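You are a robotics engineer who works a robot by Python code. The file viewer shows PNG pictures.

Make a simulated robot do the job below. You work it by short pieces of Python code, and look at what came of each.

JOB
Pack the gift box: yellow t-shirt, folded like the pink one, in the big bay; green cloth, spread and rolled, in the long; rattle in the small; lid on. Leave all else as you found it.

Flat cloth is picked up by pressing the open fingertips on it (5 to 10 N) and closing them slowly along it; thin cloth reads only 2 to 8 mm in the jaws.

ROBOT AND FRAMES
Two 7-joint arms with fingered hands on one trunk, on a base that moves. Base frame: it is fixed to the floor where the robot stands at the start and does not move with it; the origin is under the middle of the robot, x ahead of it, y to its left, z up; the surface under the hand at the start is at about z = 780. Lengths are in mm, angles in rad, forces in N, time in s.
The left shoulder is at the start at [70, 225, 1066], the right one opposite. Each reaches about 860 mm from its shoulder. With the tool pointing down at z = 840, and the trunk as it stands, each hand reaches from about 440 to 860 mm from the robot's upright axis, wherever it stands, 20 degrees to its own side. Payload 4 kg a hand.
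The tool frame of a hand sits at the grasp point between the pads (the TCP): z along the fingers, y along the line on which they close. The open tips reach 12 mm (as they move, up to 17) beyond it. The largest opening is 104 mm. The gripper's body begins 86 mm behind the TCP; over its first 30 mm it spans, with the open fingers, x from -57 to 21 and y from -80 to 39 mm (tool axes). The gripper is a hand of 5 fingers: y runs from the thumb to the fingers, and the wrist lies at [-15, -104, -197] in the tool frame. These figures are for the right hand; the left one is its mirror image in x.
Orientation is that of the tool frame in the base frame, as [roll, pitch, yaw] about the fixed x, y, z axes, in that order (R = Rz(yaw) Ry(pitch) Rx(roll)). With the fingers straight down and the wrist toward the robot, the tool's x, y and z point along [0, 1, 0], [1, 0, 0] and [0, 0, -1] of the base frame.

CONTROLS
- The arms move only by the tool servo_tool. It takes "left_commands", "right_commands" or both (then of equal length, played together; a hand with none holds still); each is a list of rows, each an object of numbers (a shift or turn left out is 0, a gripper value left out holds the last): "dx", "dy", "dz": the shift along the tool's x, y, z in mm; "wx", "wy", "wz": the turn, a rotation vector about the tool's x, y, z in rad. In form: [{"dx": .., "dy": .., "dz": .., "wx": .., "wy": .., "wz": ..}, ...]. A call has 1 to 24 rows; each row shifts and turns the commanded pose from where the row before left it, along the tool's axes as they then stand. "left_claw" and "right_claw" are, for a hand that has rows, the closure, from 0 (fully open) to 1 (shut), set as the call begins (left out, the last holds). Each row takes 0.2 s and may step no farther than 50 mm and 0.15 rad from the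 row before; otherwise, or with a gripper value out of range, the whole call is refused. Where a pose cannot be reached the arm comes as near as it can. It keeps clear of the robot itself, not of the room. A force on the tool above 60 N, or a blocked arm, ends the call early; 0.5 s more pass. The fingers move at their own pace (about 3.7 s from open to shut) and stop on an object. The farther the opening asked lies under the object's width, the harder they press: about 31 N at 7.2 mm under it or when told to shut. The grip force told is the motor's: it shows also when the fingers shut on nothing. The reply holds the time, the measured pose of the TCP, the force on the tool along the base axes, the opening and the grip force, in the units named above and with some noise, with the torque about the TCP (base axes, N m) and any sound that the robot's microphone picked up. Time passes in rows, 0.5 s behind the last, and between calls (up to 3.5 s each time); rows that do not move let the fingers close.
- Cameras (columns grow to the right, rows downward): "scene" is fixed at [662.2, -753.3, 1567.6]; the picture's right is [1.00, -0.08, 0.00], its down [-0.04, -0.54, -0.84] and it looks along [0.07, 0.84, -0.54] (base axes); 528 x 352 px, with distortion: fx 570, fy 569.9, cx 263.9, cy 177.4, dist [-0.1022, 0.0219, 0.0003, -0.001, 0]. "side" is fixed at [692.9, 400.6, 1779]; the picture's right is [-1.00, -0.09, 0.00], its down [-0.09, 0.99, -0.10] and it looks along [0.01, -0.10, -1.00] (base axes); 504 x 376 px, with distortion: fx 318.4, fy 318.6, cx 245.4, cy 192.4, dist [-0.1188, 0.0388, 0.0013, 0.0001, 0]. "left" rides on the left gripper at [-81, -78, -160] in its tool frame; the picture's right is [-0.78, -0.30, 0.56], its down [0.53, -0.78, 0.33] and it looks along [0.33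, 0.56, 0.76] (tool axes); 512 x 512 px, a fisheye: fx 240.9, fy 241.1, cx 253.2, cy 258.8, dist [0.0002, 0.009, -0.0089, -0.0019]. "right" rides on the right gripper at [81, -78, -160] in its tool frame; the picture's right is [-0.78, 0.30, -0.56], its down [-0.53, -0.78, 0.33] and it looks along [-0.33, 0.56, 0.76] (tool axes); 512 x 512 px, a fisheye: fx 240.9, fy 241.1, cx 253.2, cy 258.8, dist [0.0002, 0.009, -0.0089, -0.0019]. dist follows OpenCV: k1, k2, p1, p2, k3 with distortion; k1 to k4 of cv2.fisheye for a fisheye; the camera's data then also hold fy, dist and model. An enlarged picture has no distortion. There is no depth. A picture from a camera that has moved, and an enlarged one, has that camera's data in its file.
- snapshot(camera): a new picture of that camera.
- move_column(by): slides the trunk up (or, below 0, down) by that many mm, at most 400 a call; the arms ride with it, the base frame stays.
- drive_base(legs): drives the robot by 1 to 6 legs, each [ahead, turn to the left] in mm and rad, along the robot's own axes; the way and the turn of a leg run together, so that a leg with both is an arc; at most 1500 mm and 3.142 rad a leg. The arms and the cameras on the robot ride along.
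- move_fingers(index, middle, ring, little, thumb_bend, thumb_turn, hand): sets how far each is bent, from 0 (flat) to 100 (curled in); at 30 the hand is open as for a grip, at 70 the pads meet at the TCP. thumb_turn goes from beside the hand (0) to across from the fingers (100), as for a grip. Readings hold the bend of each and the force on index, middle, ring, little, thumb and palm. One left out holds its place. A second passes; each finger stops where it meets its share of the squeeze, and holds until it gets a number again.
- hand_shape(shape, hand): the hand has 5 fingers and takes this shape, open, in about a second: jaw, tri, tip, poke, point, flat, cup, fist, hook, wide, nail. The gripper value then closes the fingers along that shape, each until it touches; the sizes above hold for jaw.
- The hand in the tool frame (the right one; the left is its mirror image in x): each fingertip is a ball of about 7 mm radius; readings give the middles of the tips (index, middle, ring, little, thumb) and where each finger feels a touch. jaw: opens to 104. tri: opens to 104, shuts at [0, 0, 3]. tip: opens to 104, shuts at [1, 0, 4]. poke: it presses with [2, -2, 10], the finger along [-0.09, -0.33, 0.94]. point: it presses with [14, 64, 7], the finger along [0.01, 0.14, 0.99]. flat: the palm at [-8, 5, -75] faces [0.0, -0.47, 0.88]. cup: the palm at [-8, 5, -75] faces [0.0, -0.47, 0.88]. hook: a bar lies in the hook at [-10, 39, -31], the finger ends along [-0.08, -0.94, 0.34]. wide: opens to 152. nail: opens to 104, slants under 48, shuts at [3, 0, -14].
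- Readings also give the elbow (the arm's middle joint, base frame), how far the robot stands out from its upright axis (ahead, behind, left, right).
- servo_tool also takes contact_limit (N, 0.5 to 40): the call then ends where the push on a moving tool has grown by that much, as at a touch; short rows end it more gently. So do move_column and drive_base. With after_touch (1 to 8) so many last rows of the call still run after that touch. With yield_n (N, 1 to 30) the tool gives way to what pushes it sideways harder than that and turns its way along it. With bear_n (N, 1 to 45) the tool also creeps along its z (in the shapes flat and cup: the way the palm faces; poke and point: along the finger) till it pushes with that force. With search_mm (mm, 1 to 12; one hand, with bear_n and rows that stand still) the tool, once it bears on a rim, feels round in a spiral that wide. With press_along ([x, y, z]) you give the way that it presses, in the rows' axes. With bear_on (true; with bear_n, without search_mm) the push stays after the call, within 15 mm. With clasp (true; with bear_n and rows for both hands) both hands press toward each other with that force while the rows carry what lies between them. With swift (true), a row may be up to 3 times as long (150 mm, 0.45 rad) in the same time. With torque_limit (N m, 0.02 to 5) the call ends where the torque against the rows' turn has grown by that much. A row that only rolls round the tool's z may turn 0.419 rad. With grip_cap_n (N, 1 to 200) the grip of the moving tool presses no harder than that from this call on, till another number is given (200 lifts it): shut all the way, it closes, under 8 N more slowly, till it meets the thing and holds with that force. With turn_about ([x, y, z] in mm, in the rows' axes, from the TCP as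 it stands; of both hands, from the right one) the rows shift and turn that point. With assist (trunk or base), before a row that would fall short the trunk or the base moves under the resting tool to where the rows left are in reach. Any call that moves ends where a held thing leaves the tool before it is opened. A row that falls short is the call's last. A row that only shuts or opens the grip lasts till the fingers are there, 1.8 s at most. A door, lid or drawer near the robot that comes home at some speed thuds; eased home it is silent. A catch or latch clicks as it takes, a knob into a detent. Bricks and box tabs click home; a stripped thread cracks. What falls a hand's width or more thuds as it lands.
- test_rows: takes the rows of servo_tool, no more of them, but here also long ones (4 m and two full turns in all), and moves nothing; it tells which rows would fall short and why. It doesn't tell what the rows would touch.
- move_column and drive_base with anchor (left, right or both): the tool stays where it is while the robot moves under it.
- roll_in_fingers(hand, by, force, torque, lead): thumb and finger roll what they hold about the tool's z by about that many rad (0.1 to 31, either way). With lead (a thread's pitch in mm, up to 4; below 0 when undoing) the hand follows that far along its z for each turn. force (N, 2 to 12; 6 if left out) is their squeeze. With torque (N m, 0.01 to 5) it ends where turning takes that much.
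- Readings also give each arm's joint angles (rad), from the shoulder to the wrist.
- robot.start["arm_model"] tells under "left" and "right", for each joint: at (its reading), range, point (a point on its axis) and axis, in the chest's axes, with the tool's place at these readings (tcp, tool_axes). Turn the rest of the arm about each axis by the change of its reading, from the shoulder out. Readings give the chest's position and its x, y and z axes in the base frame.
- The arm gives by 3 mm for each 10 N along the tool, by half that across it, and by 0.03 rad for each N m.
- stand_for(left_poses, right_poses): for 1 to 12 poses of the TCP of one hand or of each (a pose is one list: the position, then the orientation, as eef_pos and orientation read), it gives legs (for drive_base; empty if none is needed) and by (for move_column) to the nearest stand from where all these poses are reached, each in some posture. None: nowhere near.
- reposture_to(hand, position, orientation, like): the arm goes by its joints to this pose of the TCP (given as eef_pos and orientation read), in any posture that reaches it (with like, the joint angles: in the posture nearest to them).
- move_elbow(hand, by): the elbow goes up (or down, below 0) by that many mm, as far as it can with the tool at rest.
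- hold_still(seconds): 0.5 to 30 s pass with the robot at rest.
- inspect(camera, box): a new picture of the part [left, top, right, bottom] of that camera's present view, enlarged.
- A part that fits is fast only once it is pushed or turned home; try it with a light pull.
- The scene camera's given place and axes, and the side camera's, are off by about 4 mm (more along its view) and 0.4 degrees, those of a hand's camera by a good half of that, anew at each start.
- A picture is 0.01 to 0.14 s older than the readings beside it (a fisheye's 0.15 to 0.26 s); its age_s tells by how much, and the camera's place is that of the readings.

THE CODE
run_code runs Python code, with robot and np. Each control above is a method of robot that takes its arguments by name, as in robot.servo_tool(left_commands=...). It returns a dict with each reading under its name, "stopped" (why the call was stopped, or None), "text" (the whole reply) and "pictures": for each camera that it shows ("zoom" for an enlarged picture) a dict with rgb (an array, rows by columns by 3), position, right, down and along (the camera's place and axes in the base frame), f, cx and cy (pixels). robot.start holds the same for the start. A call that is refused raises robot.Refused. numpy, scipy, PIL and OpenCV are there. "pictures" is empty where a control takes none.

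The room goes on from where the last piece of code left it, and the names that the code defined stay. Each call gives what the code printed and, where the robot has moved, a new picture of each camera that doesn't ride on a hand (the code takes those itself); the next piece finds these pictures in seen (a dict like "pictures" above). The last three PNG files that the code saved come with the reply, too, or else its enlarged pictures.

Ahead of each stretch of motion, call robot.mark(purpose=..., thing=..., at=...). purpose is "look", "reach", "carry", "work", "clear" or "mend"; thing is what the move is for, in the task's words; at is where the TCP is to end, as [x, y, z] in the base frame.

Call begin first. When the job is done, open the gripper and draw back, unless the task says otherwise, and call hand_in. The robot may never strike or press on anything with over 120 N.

Request:
begin()

```text
The code runs in /workdir/runs/start0.
time_s: 0.0
left_eef_pos: [387.2, 351.7, 923.4]
left_orientation: [3.142, 0.0, 1.569]
left_ft_force: [0.0, 0.0, 0.0]
left_wrist_torque: [0.0, 0.0, 0.0]
left_gripper_width: 103.7
left_grip_force: 0.0
left_shape: jaw
left_bend: [30.0, 30.0, 30.0, 30.0, 30.0, 97.0]
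left_finger forces: [0.1, 0.1, 0.1, 0.1, 0.0, 0.0]
left_fingertips: [[-5.7, 57.8, 2.9], [10.5, 59.2, 4.3], [28.0, 60.1, -0.2], [43.1, 57.4, -18.5], [-0.6, -59.2, 1.0]]
left_joint angles: [-0.014, 1.161, 0.468, 2.431, 1.187, -1.667, 0.618]
left_elbow: [86.0, 531.0, 942.0]
right_eef_pos: [590.7, -22.2, 1024.0]
right_orientation: [-3.142, 0.0, 1.571]
right_ft_force: [0.0, 0.0, 0.0]
right_wrist_torque: [0.0, 0.0, 0.0]
right_gripper_width: 103.7
right_grip_force: 0.0
right_shape: jaw
right_bend: [30.0, 30.0, 30.0, 30.0, 30.0, 97.0]
right_finger forces: [0.0, 0.0, 0.0, 0.0, 0.1, 0.1]
right_fingertips: [[5.6, 57.4, 3.4], [-10.2, 58.9, 4.4], [-27.7, 59.4, -0.2], [-42.6, 57.1, -19.6], [0.4, -58.4, 2.2]]
right_joint angles: [1.756, 0.337, -1.346, 1.569, -2.004, 1.627, -1.97]
right_elbow: [382.0, -316.0, 1129.0]
trunk travel left (down, up): [-561.0, 379.0]
robot x, y, heading: [-2.5, 0.1, -0.0]
stands out: [670.0, 270.0, 610.0, 380.0]
chest position: [0.2, 0.2, 1068.5]
chest axes: [[1.0, 0.0, -0.0002], [0.0, 1.0, -0.0001], [0.0002, 0.0001, 1.0]]
at 0 s; pictures: scene, side
```

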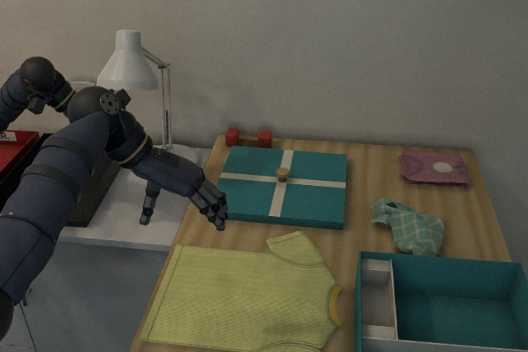

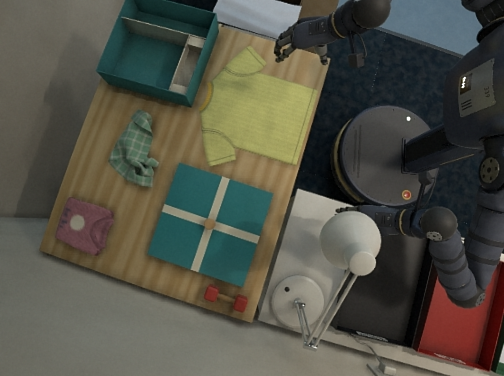

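```python
from PIL import Image
import cv2
print(robot.start.keys())
P=robot.start['pictures']
for k,v in P.items(): print(k,{a:(b if a!='rgb' else b.shape) for a,b in v.items()})
print(robot.start['arm_model'])
for k in P: Image.fromarray(P[k]['rgb']).resize((P[k]['rgb'].shape[1]*3,P[k]['rgb'].shape[0]*3),Image.LANCZOS).save(k+'0.png')
```

```text
dict_keys(['stopped', 'text', 'time_s', 'left_eef_pos', 'left_orientation', 'left_ft_force', 'left_wrist_torque', 'left_gripper_width', 'left_grip_force', 'left_shape', 'left_bend', 'left_finger forces', 'left_fingertips', 'left_joint angles', 'left_elbow', 'right_eef_pos', 'right_orientation', 'right_ft_force', 'right_wrist_torque', 'right_gripper_width', 'right_grip_force', 'right_shape', 'right_bend', 'right_finger forces', 'right_fingertips', 'right_joint angles', 'right_elbow', 'trunk travel left (down, up)', 'robot x, y, heading', 'stands out', 'chest position', 'chest axes', 'pictures', 'arm_model'])
scene {'position': array([ 662.2, -753.3, 1567.6]), 'right': array([ 0.9966, -0.0827,  0.    ]), 'down': array([-0.0446, -0.5368, -0.8425]), 'along': array([ 0.0697,  0.8396, -0.5386]), 'f': 570.0, 'cx': 263.9, 'cy': 177.4, 'fy': 569.9, 'dist': array([-0.1022,  0.0219,  0.0003, -0.001 ,  0.    ]), 'model': 'radial', 'age_s': 0.059, 'rgb': (352, 528, 3)}
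right {'position': array([ 513.1,   58.6, 1183.5]), 'right': array([ 0.2969, -0.7764,  0.5559]), 'down': array([-0.7779, -0.5344, -0.3308]), 'along': array([ 0.5538, -0.3342, -0.7625]), 'f': 240.9, 'cx': 253.2, 'cy': 258.8, 'fy': 241.1, 'dist': array([ 0.0002,  0.009 , -0.0089, -0.0019]), 'model': 'fisheye', 'age_s': 0.258, 'rgb': (512, 512, 3)}
left {'position': array([ 308.6,  271.9, 1083.2]), 'right': array([-0.2982, -0.7754, -0.5566]), 'down': array([-0.7762,  0.5363, -0.3313]), 'along': array([ 0.5554,  0.3333, -0.7619]), 'f': 240.9, 'cx': 253.2, 'cy': 258.8, 'fy': 241.1, 'dist': array([ 0.0002,  0.009 , -0.0089, -0.0019]), 'model': 'fisheye', 'age_s': 0.192, 'rgb': (512, 512, 3)}
side {'position': array([ 692.9,  400.6, 1779. ]), 'right': array([-0.9956, -0.0932,  0.    ]), 'down': array([-0.0927,  0.9911, -0.0959]), 'along': array([ 0.0089, -0.0954, -0.9954]), 'f': 318.4, 'cx': 245.4, 'cy': 192.4, 'fy': 318.6, 'dist': array([-1.188e-01,  3.880e-02,  1.300e-03,  1.000e-04,  0.000e+00]), 'model': 'radial', 'age_s': 0.067, 'rgb': (376, 504, 3)}
{'left': {'at': [-0.01344, 1.16012, 0.46792, 2.43159, 1.18752, -1.66592, 0.61854], 'range': [[-1.15192, 2.96706], [-0.40143, 2.56563], [-2.56563, 2.56563], [0.03491, 2.51327], [-2.86234, 2.86234], [-2.00713, 2.00713], [-3.00197, 3.00197]], 'point': [[69.8, 154.8, -2.9], [69.8, 224.8, -2.9], [69.3, 315.6, -42.4], [86.0, 531.0, -126.6], [158.0, 488.4, -69.7], [282.3, 366.5, 49.3], [315.4, 366.5, 5.4]], 'axis': [[0.0, -1.0, -0.0001], [0.9999, 0.0, -0.0133], [0.0053, -0.9169, 0.3991], [0.4401, -0.3562, -0.8242], [-0.5893, 0.578, -0.5645], [-0.4638, -0.8141, -0.3495], [-0.6026, 0.0007, 0.798]], 'slides': [False, False, False, False, False, False, False], 'tcp': [386.9, 351.4, -147.8], 'tool_axes': [[0.0013, 1.0, 0.0001], [1.0, -0.0013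, 0.001], [0.001, 0.0001, -1.0]]}, 'right': {'at': [1.75615, 0.33667, -1.346, 1.56888, -2.00451, 1.627, -1.97135], 'range': [[-1.15192, 2.96706], [-0.40143, 2.56563], [-2.56563, 2.56563], [0.03491, 2.51327], [-2.86234, 2.86234], [-2.00713, 2.00713], [-3.00197, 3.00197]], 'point': [[69.8, -155.2, -2.9], [69.8, -225.2, -3.0], [161.7, -257.9, 14.3], [381.5, -315.8, 60.0], [427.5, -231.2, 91.2], [486.0, -37.4, 150.0], [519.1, -37.4, 106.1]], 'axis': [[0.0, -1.0, -0.0001], [0.1844, 0.0001, -0.9828], [0.9276, -0.3304, 0.174], [-0.2522, -0.2106, 0.9445], [0.2772, 0.9194, 0.279], [-0.7354, 0.3899, -0.5543], [0.6018, -0.0002, -0.7986]], 'slides': [False, False, False, False, False, False, False], 'tcp': [590.4, -22.5, -47.3], 'tool_axes': [[0.0001, 1.0, -0.0002], [1.0, -0.0001, 0.0], [0.0, -0.0002, -1.0]]}}
at 0 s; pictures: right0.png, left0.png, side0.png
```

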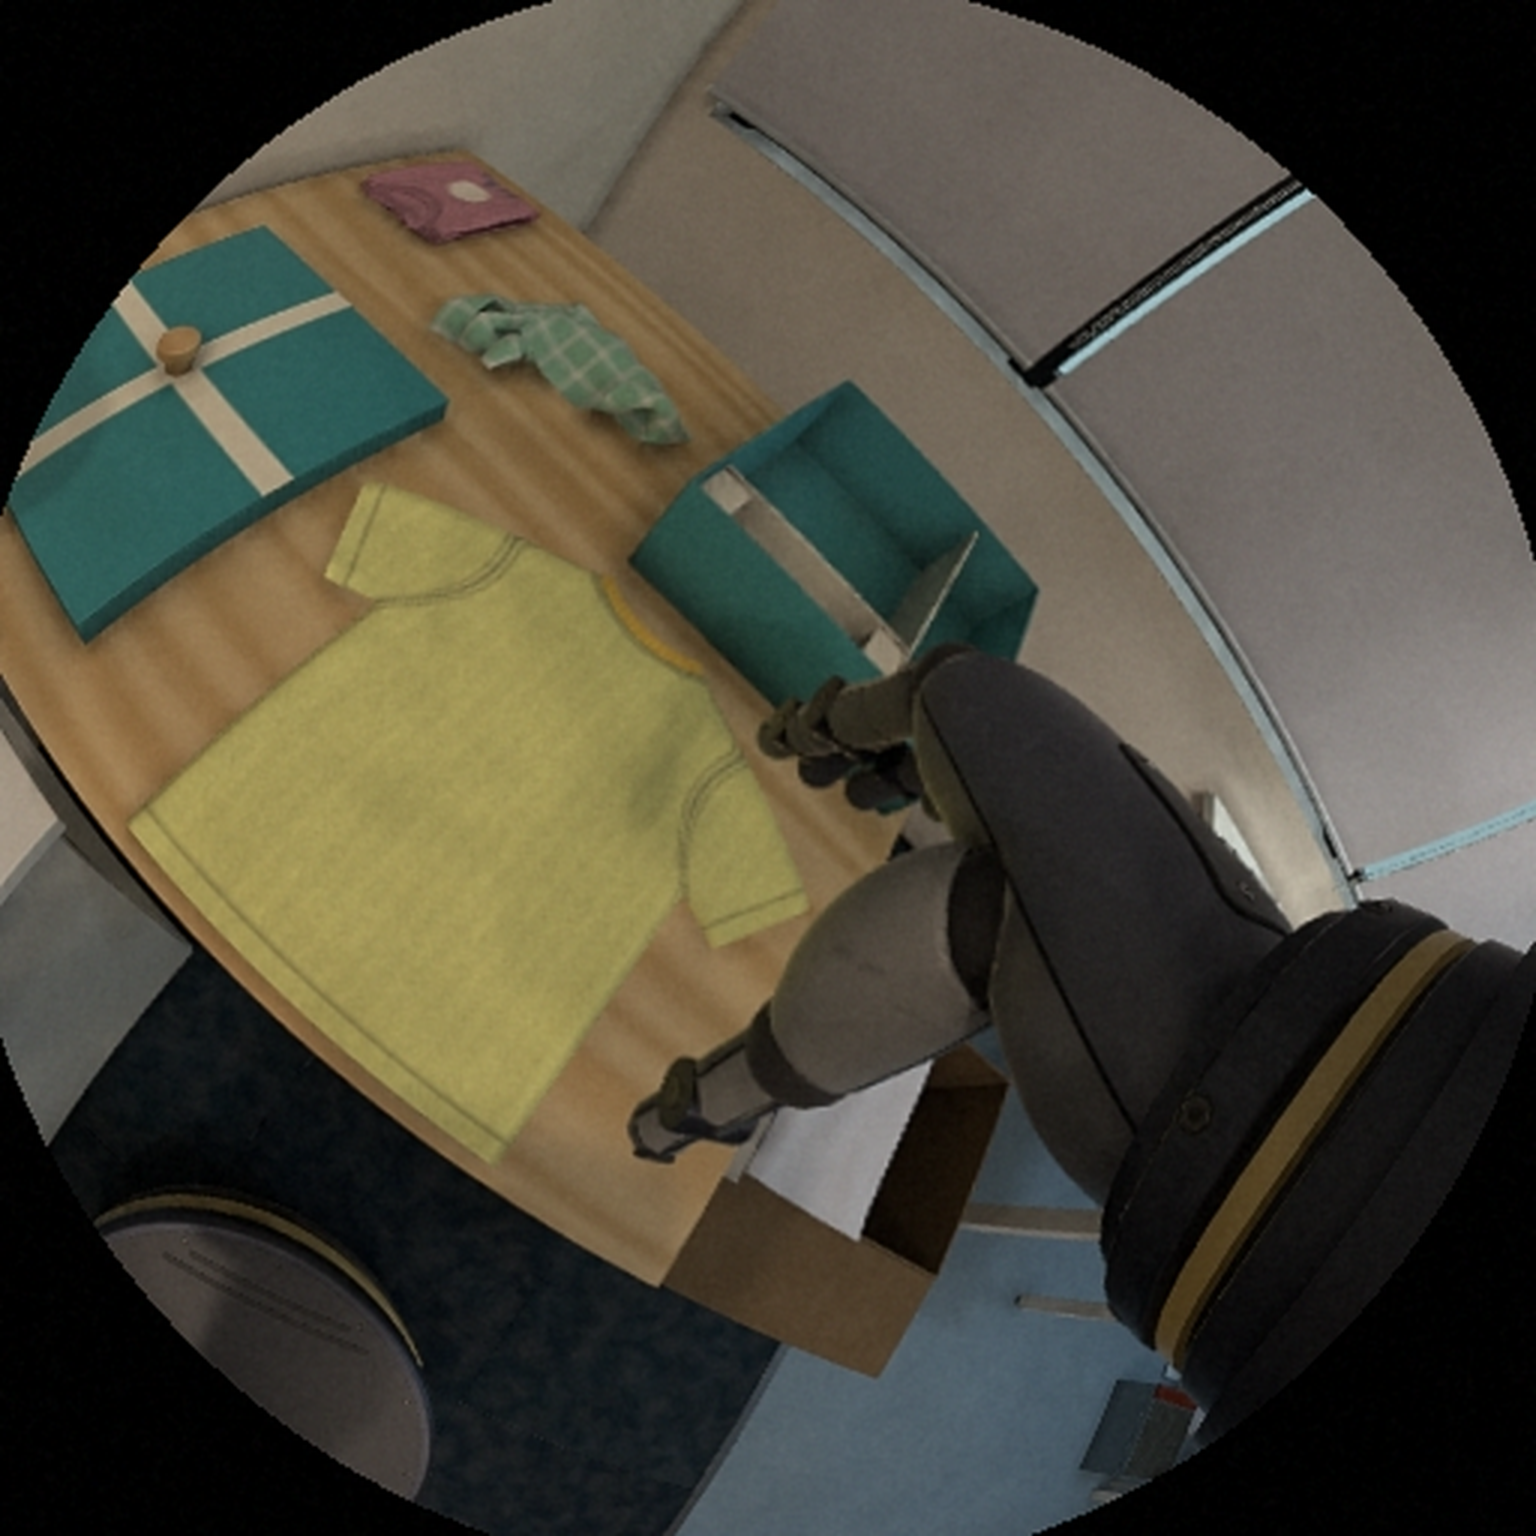

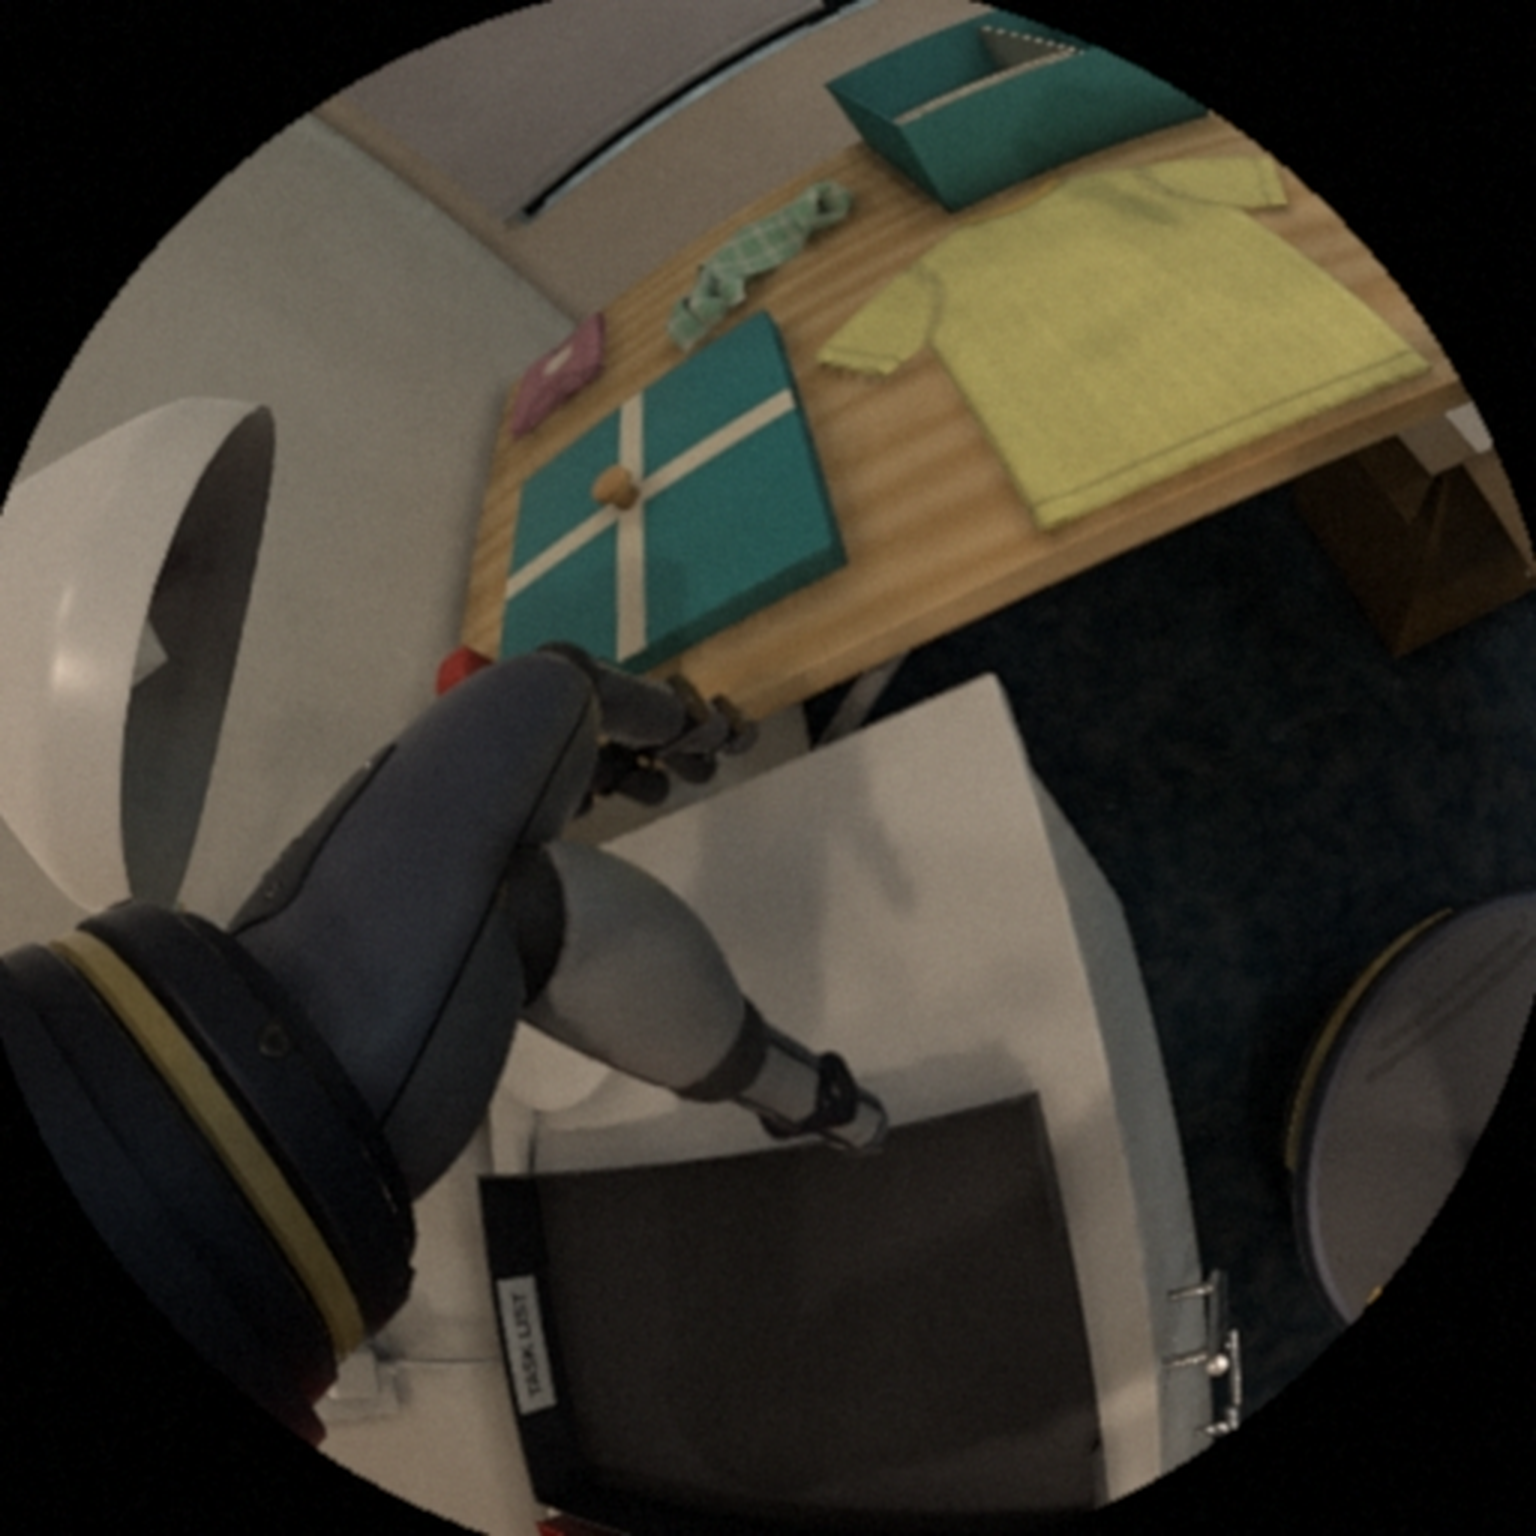

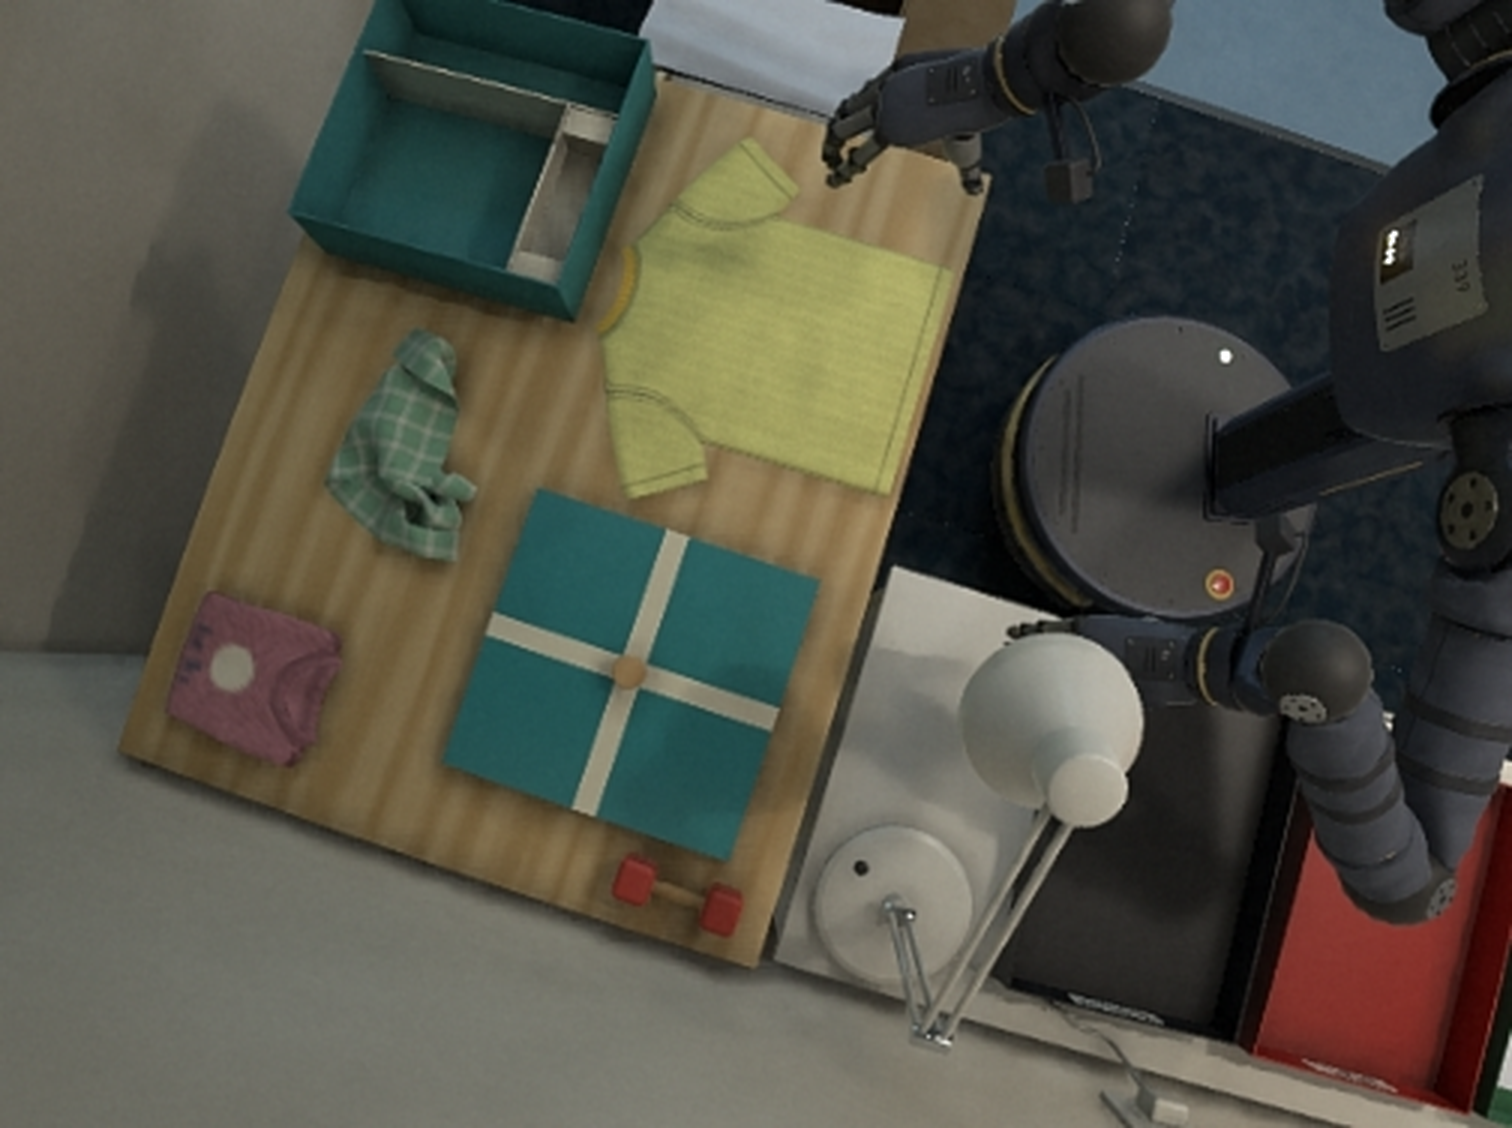

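```python
Z={}
def zoom(cam,box,name):
    r=robot.inspect(camera=cam,box=box)
    p=r['pictures']['zoom']; Z[name]=p
    Image.fromarray(p['rgb']).save(name+'.png')
    return p
p=zoom('side',[45,185,125,265],'pinkside'); print({a:(b if a!='rgb' else b.shape) for a,b in p.items()})
p=zoom('scene',[390,130,480,200],'pinkscene')
p=zoom('right',[110,40,190,100],'pinkright')
```

```text
{'position': array([ 692.9,  400.6, 1779. ]), 'right': array([-0.9956, -0.0932,  0.    ]), 'down': array([-0.0927,  0.9911, -0.0959]), 'along': array([ 0.0089, -0.0954, -0.9954]), 'f': 1427.0, 'cx': 998.4, 'cy': 35.3, 'age_s': 0.067, 'rgb': (376, 504, 3)}
at 0 s; pictures: pinkside.png, pinkscene.png, pinkright.png
```

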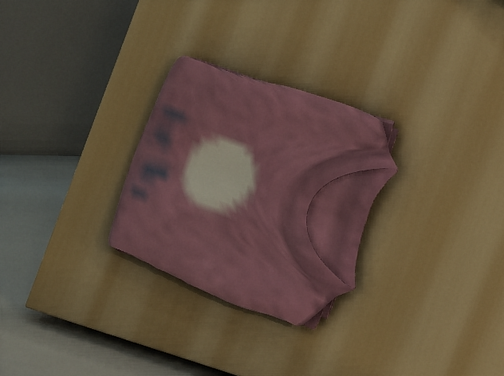

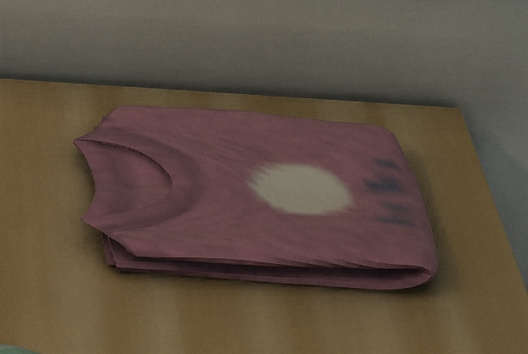

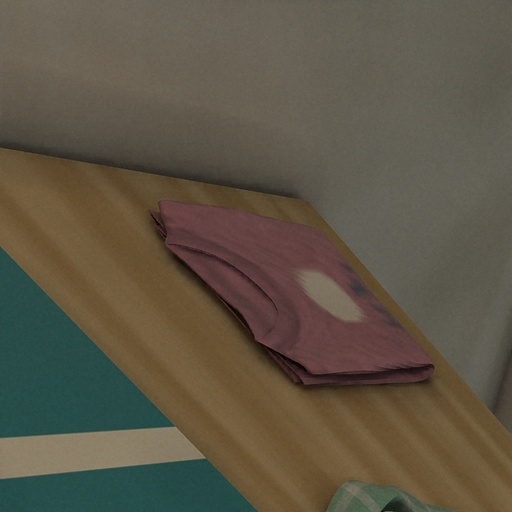

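```python
p=zoom('side',[90,0,230,120],'boxside')
p=zoom('scene',[340,232,528,352],'boxscene')
p=zoom('right',[200,115,360,250],'boxright')
```

```text
at 0 s; pictures: boxside.png, boxscene.png, boxright.png
```

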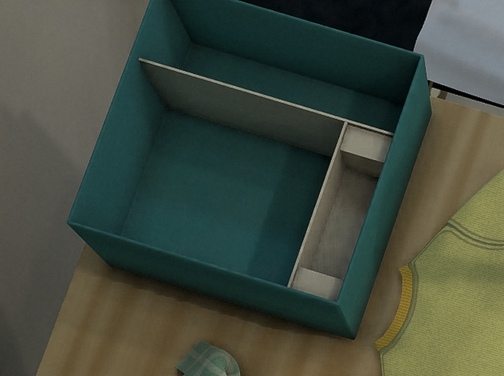

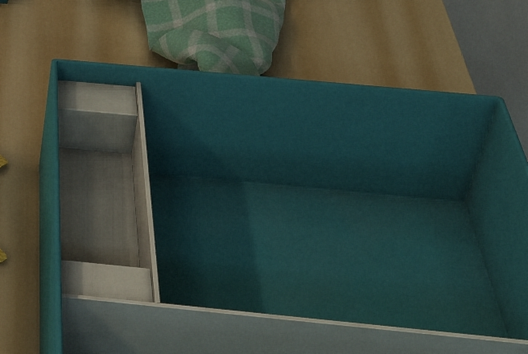

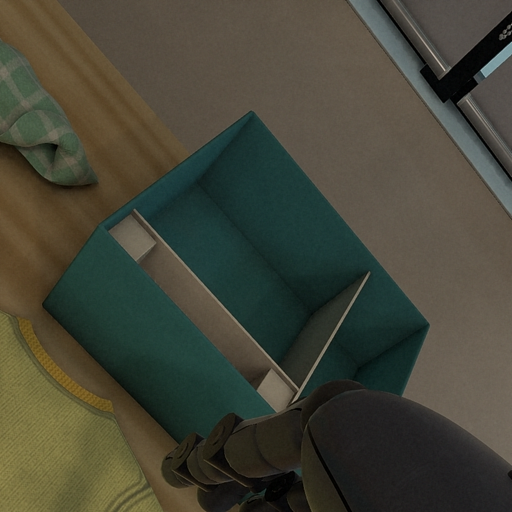

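```python
p=zoom('side',[90,100,180,195],'gside')
p=zoom('scene',[360,185,460,265],'gscene')
p=zoom('right',[135,80,240,160],'gright')
```

```text
at 0 s; pictures: gside.png, gscene.png, gright.png
```

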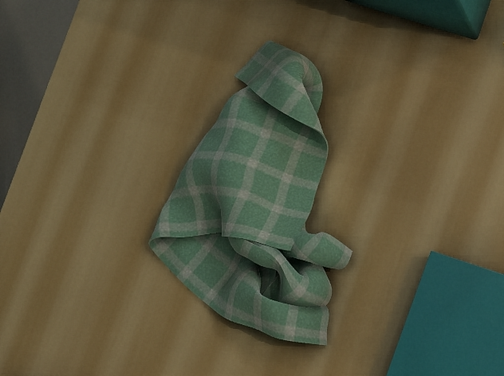

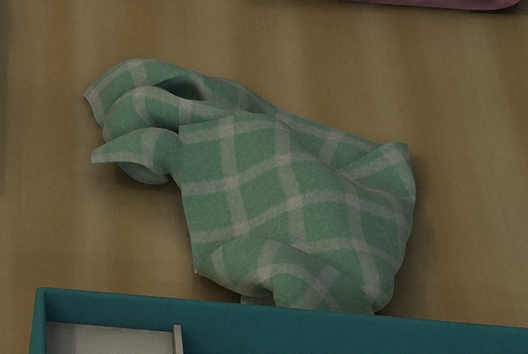

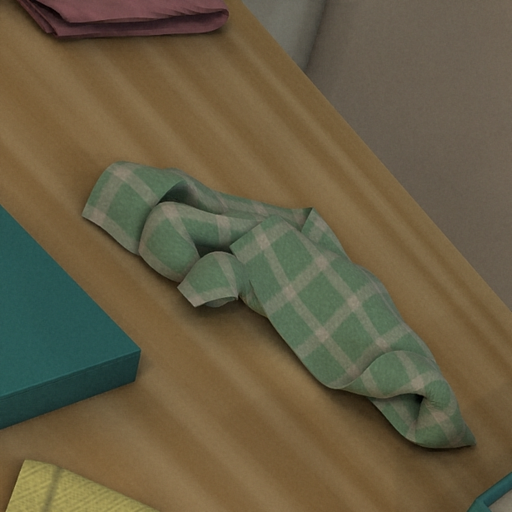

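```python
from scipy.spatial.transform import Rotation as Rot
def Rc(p): return np.array([p['right'],p['down'],p['along']],float)
def Kc(p): return np.array([[p['f'],0,p['cx']],[0,p.get('fy',p['f']),p['cy']],[0,0,1.]])
def proj(p,X):
    X=np.atleast_2d(np.array(X,float)); c=(X-p['position'])@Rc(p).T
    m=p.get('model')
    fx=p['f'];fy=p.get('fy',fx)
    if m=='fisheye':
        r=np.hypot(c[:,0],c[:,1]);th=np.arctan2(r,c[:,2]);k=p['dist']
        d=th*(1+k[0]*th**2+k[1]*th**4+k[2]*th**6+k[3]*th**8)
        x=c[:,0]/np.maximum(r,1e-9)*d;y=c[:,1]/np.maximum(r,1e-9)*d
    else:
        x=c[:,0]/c[:,2];y=c[:,1]/c[:,2]
        if m=='radial':
            k1,k2,p1,p2,k3=p['dist'];r2=x*x+y*y;g=1+k1*r2+k2*r2*r2+k3*r2**3
            x,y=x*g+2*p1*x*y+p2*(r2+2*x*x),y*g+p1*(r2+2*y*y)+2*p2*x*y
    return np.stack([fx*x+p['cx'],fy*y+p['cy']],1)
def ray(p,uv):
    m=p.get('model');fx=p['f'];fy=p.get('fy',fx)
    x=(uv[0]-p['cx'])/fx;y=(uv[1]-p['cy'])/fy
    if m=='fisheye':
        d=np.hypot(x,y);k=p['dist'];th=d
        for i in range(30): th=d/(1+k[0]*th**2+k[1]*th**4+k[2]*th**6+k[3]*th**8)
        c=np.array([x/d*np.sin(th),y/d*np.sin(th),np.cos(th)])
    elif m=='radial':
        q=cv2.undistortPointsIter(np.array([[uv]],float),Kc(p),np.array(p['dist']),None,None,(3,50,1e-9))[0,0];c=np.array([q[0],q[1],1])
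    else: c=np.array([x,y,1])
    d=Rc(p).T@c;return d/np.linalg.norm(d)
def onz(p,uv,z):
    d=ray(p,uv);return p['position']+d*(z-p['position'][2])/d[2]
def tri(*obs):
    A=np.zeros((3,3));b=np.zeros(3)
    for p,uv in obs:
        d=ray(p,uv);M=np.eye(3)-np.outer(d,d);A+=M;b+=M@p['position']
    X=np.linalg.solve(A,b)
    e=[np.linalg.norm(np.cross(X-p['position'],ray(p,uv))) for p,uv in obs]
    return X.round(1),np.round(e,1)
np.set_printoptions(suppress=True,precision=1,linewidth=160)
S=P['side'];C=P['scene'];RR=P['right'];LL=P['left']
t3=lambda u,v:((u+.5)/3-.5,(v+.5)/3-.5)
print('hem L',tri((S,t3(888,494)),(RR,t3(130,824)),(LL,t3(1043,530))))
print('hem R',tri((S,t3(951,271)),(RR,t3(497,1162)),(LL,t3(1432,368))))
print('sleeve L top',tri((S,t3(630,499)),(RR,t3(363,484)),(LL,t3(818,360)),(C,(300,231))))
print('sleeve L bot',tri((S,t3(707,479)),(RR,t3(326,575)),(LL,t3(890,373)),(C,(267,239))))
print('sleeve R top',tri((S,t3(748,138)),(RR,t3(809,907))))
print('sleeve R bot',tri((S,t3(799,191)),(RR,t3(711,947))))
print('table near R',tri((S,t3(991,175)),(RR,t3(660,1286))))
print('table far L',tri((Z['pinkside'],(26,307)),(Z['pinkscene'],(463,107)),(Z['pinkright'],(305,199))))
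bs,bc,br=Z['boxside'],Z['boxscene'],Z['boxright']
print('box top nearL',tri((bs,(339,311)),(bc,(52,60)),(br,(104,225))))
print('box top farL',tri((bs,(68,223)),(bc,(503,96)),(br,(252,111))))
print('box bot nearL',tri((bs,(355,339)),(br,(44,304))))
print('div far',tri((bs,(140,59)),(br,(369,272))))
print('div T',tri((bs,(346,121)),(br,(299,393)),(bc,(157,302))))
print('div L',tri((bs,(290,286)),(br,(134,210)),(bc,(138,83))))
print('lid c',tri((S,t3(539,488)),(RR,t3(447,400)),(C,(344,222))))
print('knob',tri((S,t3(629,672)),(RR,t3(178,342)),(C,(282,172)),(LL,t3(610,487))))
```

```text
hem L (array([550. , 204.1, 790.3]), array([2.6, 2.1, 0.8]))
hem R (array([496.3, -54.6, 785.1]), array([2.9, 2.4, 2.7]))
sleeve L top (array([820.6, 233.1, 787.9]), array([1.4, 6.5, 3.7, 4. ]))
sleeve L bot (array([743.1, 204. , 791.7]), array([0.7, 5. , 4.1, 6.3]))
sleeve R top (array([ 736.3, -192.3,  779.5]), array([1.6, 1.6]))
sleeve R bot (array([ 673.2, -131.5,  779.6]), array([2.8, 2.8]))
table near R (array([ 452. , -193.8,  749.9]), array([1.3, 1.3]))
table far L (array([1357.3,  559.6,  776.9]), array([4.3, 7. , 6.2]))
box top nearL (array([904.9,  47.5, 879.8]), array([3.5, 2.8, 2.4]))
box top farL (array([1196.7,  -16. ,  879.7]), array([3. , 4.3, 3.3]))
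box bot nearL (array([901.9,  45.3, 783.7]), array([1.5, 1.5]))
div far (array([1149.1, -211.2,  868. ]), array([2.1, 2.1]))
div T (array([ 920.5, -161.7,  869.4]), array([1.4, 3.6, 3.5]))
div L (array([960. ,  28.5, 870.7]), array([4.3, 4.8, 4.2]))
lid c (array([917.3, 235.7, 803.6]), array([3.6, 5.5, 5.8]))
knob (array([799.3, 414.1, 829.5]), array([1.6, 5.1, 4.6, 0.8]))
at 0 s; pictures: none, as the robot has not moved
```

```python
from PIL import ImageDraw
def ortho(p,xr,yr,z=781,s=1.0,name=None,grid=50,pts=None,O=None,gain=1.0):
    # picture: up = +x, left = +y ; O=(origin xy, angle) frame
    xs=np.arange(xr[1],xr[0],-1/s);ys=np.arange(yr[1],yr[0],-1/s)
    Y,X=np.meshgrid(ys,xs);Xf,Yf=X.ravel(),Y.ravel()
    if O is not None:
        c_,s_=np.cos(O[1]),np.sin(O[1]);Xf,Yf=O[0][0]+c_*Xf-s_*Yf,O[0][1]+s_*Xf+c_*Yf
    uv=proj(p,np.stack([Xf,Yf,np.full(X.size,z)],1)).astype(np.float32)
    im=cv2.remap(p['rgb'],uv[:,0].reshape(X.shape),uv[:,1].reshape(X.shape),cv2.INTER_CUBIC)
    im=np.clip(im.astype(float)*gain,0,255).astype(np.uint8)
    I=Image.fromarray(im);d=ImageDraw.Draw(I,'RGBA')
    if grid:
        for x in range(int(np.ceil(xr[0]/grid))*grid,int(xr[1])+1,grid):
            v=(xr[1]-x)*s;d.line([0,v,I.size[0],v],fill=(255,255,255,60));d.text((2,v-11),str(x),fill=(255,255,0,255))
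        for y in range(int(np.ceil(yr[0]/grid))*grid,int(yr[1])+1,grid):
            u=(yr[1]-y)*s;d.line([u,0,u,I.size[1]],fill=(255,255,255,60));d.text((u+2,2),str(y),fill=(0,255,255,255))
    for q in (pts or []):
        u=(yr[1]-q[1])*s;v=(xr[1]-q[0])*s;d.ellipse([u-3,v-3,u+3,v+3],outline=(255,0,0,255))
    if name:I.save(name+'.png')
    return I
ortho(S,(-100,1450),(-400,900),s=0.9,name='o',grid=100,gain=1.2)
for n,uv in dict(tNR=(991,175),tNL=(757,967),tFL=(120,748),tR2=(657,72),tF2=(301,240)).items(): print(n,onz(S,t3(*uv),780))
```

```text
tNR [ 458.9 -177.8  780. ]
tNL [644.2 702.7 780. ]
tFL [1351.7  550.9  780. ]
tR2 [ 848.  -268.4  780. ]
tF2 [1230.   -32.8  780. ]
at 0 s; pictures: o.png
```

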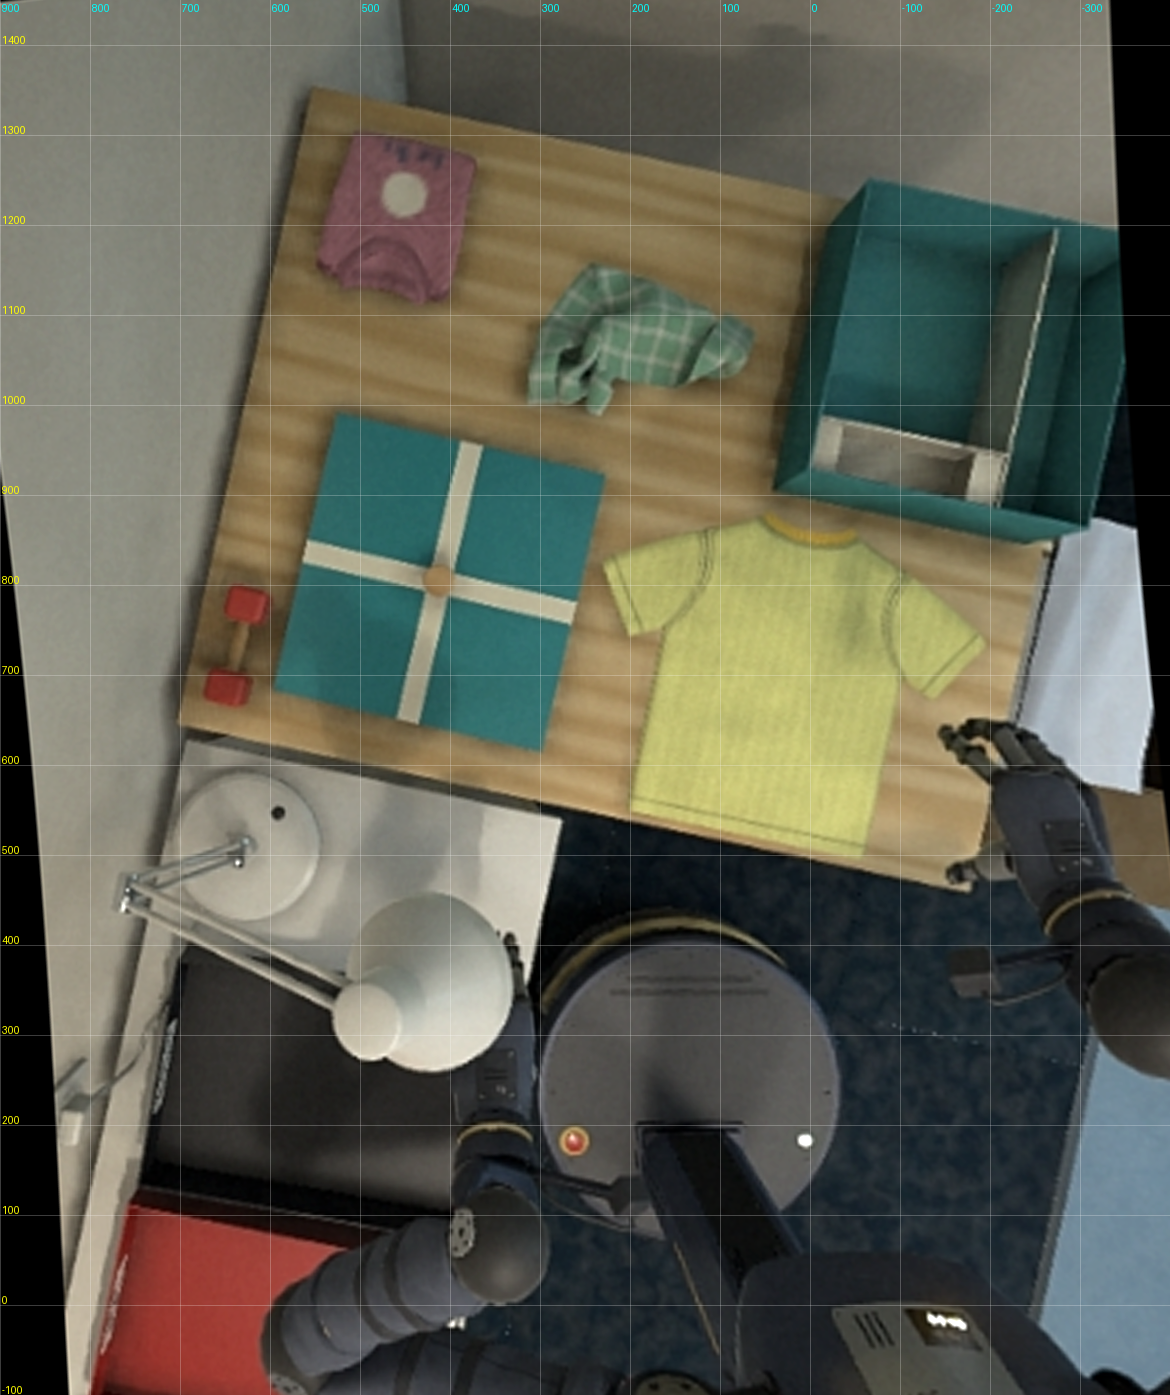

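```python
TH=np.radians(-11.9);TO=((0,0),TH)
RT=np.array([[np.cos(TH),-np.sin(TH),0],[np.sin(TH),np.cos(TH),0],[0,0,1]])
B=lambda q:RT@np.array(q,float)      # table -> base
T=lambda q:RT.T@np.array(q,float)    # base -> table
p=zoom('side',[180,35,330,175],'shirtside')
a=ortho(p,(450,900),(-100,450),s=1.6,O=TO,gain=1.2)
b=ortho(RR,(450,900),(-100,450),s=1.6,O=TO,gain=1.2)
def cat(ims,name,vert=False):
    if vert:
        W=max(i.size[0] for i in ims);H=sum(i.size[1] for i in ims)
    else:
        W=sum(i.size[0] for i in ims);H=max(i.size[1] for i in ims)
    I=Image.new('RGB',(W,H));o=0
    for i in ims:
        I.paste(i,(0,o) if vert else (o,0));o+=i.size[1] if vert else i.size[0]
    I.save(name+'.png')
cat([a,b],'o')
Image.fromarray(np.clip(C['rgb']*1.4,0,255).astype(np.uint8)).resize((1584,1056),Image.LANCZOS).save('sc.png')
r=robot.inspect(camera='left',box=[240,90,512,330]);Image.fromarray(np.clip(r['pictures']['zoom']['rgb']*2.2,0,255).astype(np.uint8)).resize((1024,1024)).save('under.png')
```

```text
at 0 s; pictures: o.png, sc.png, under.png
```

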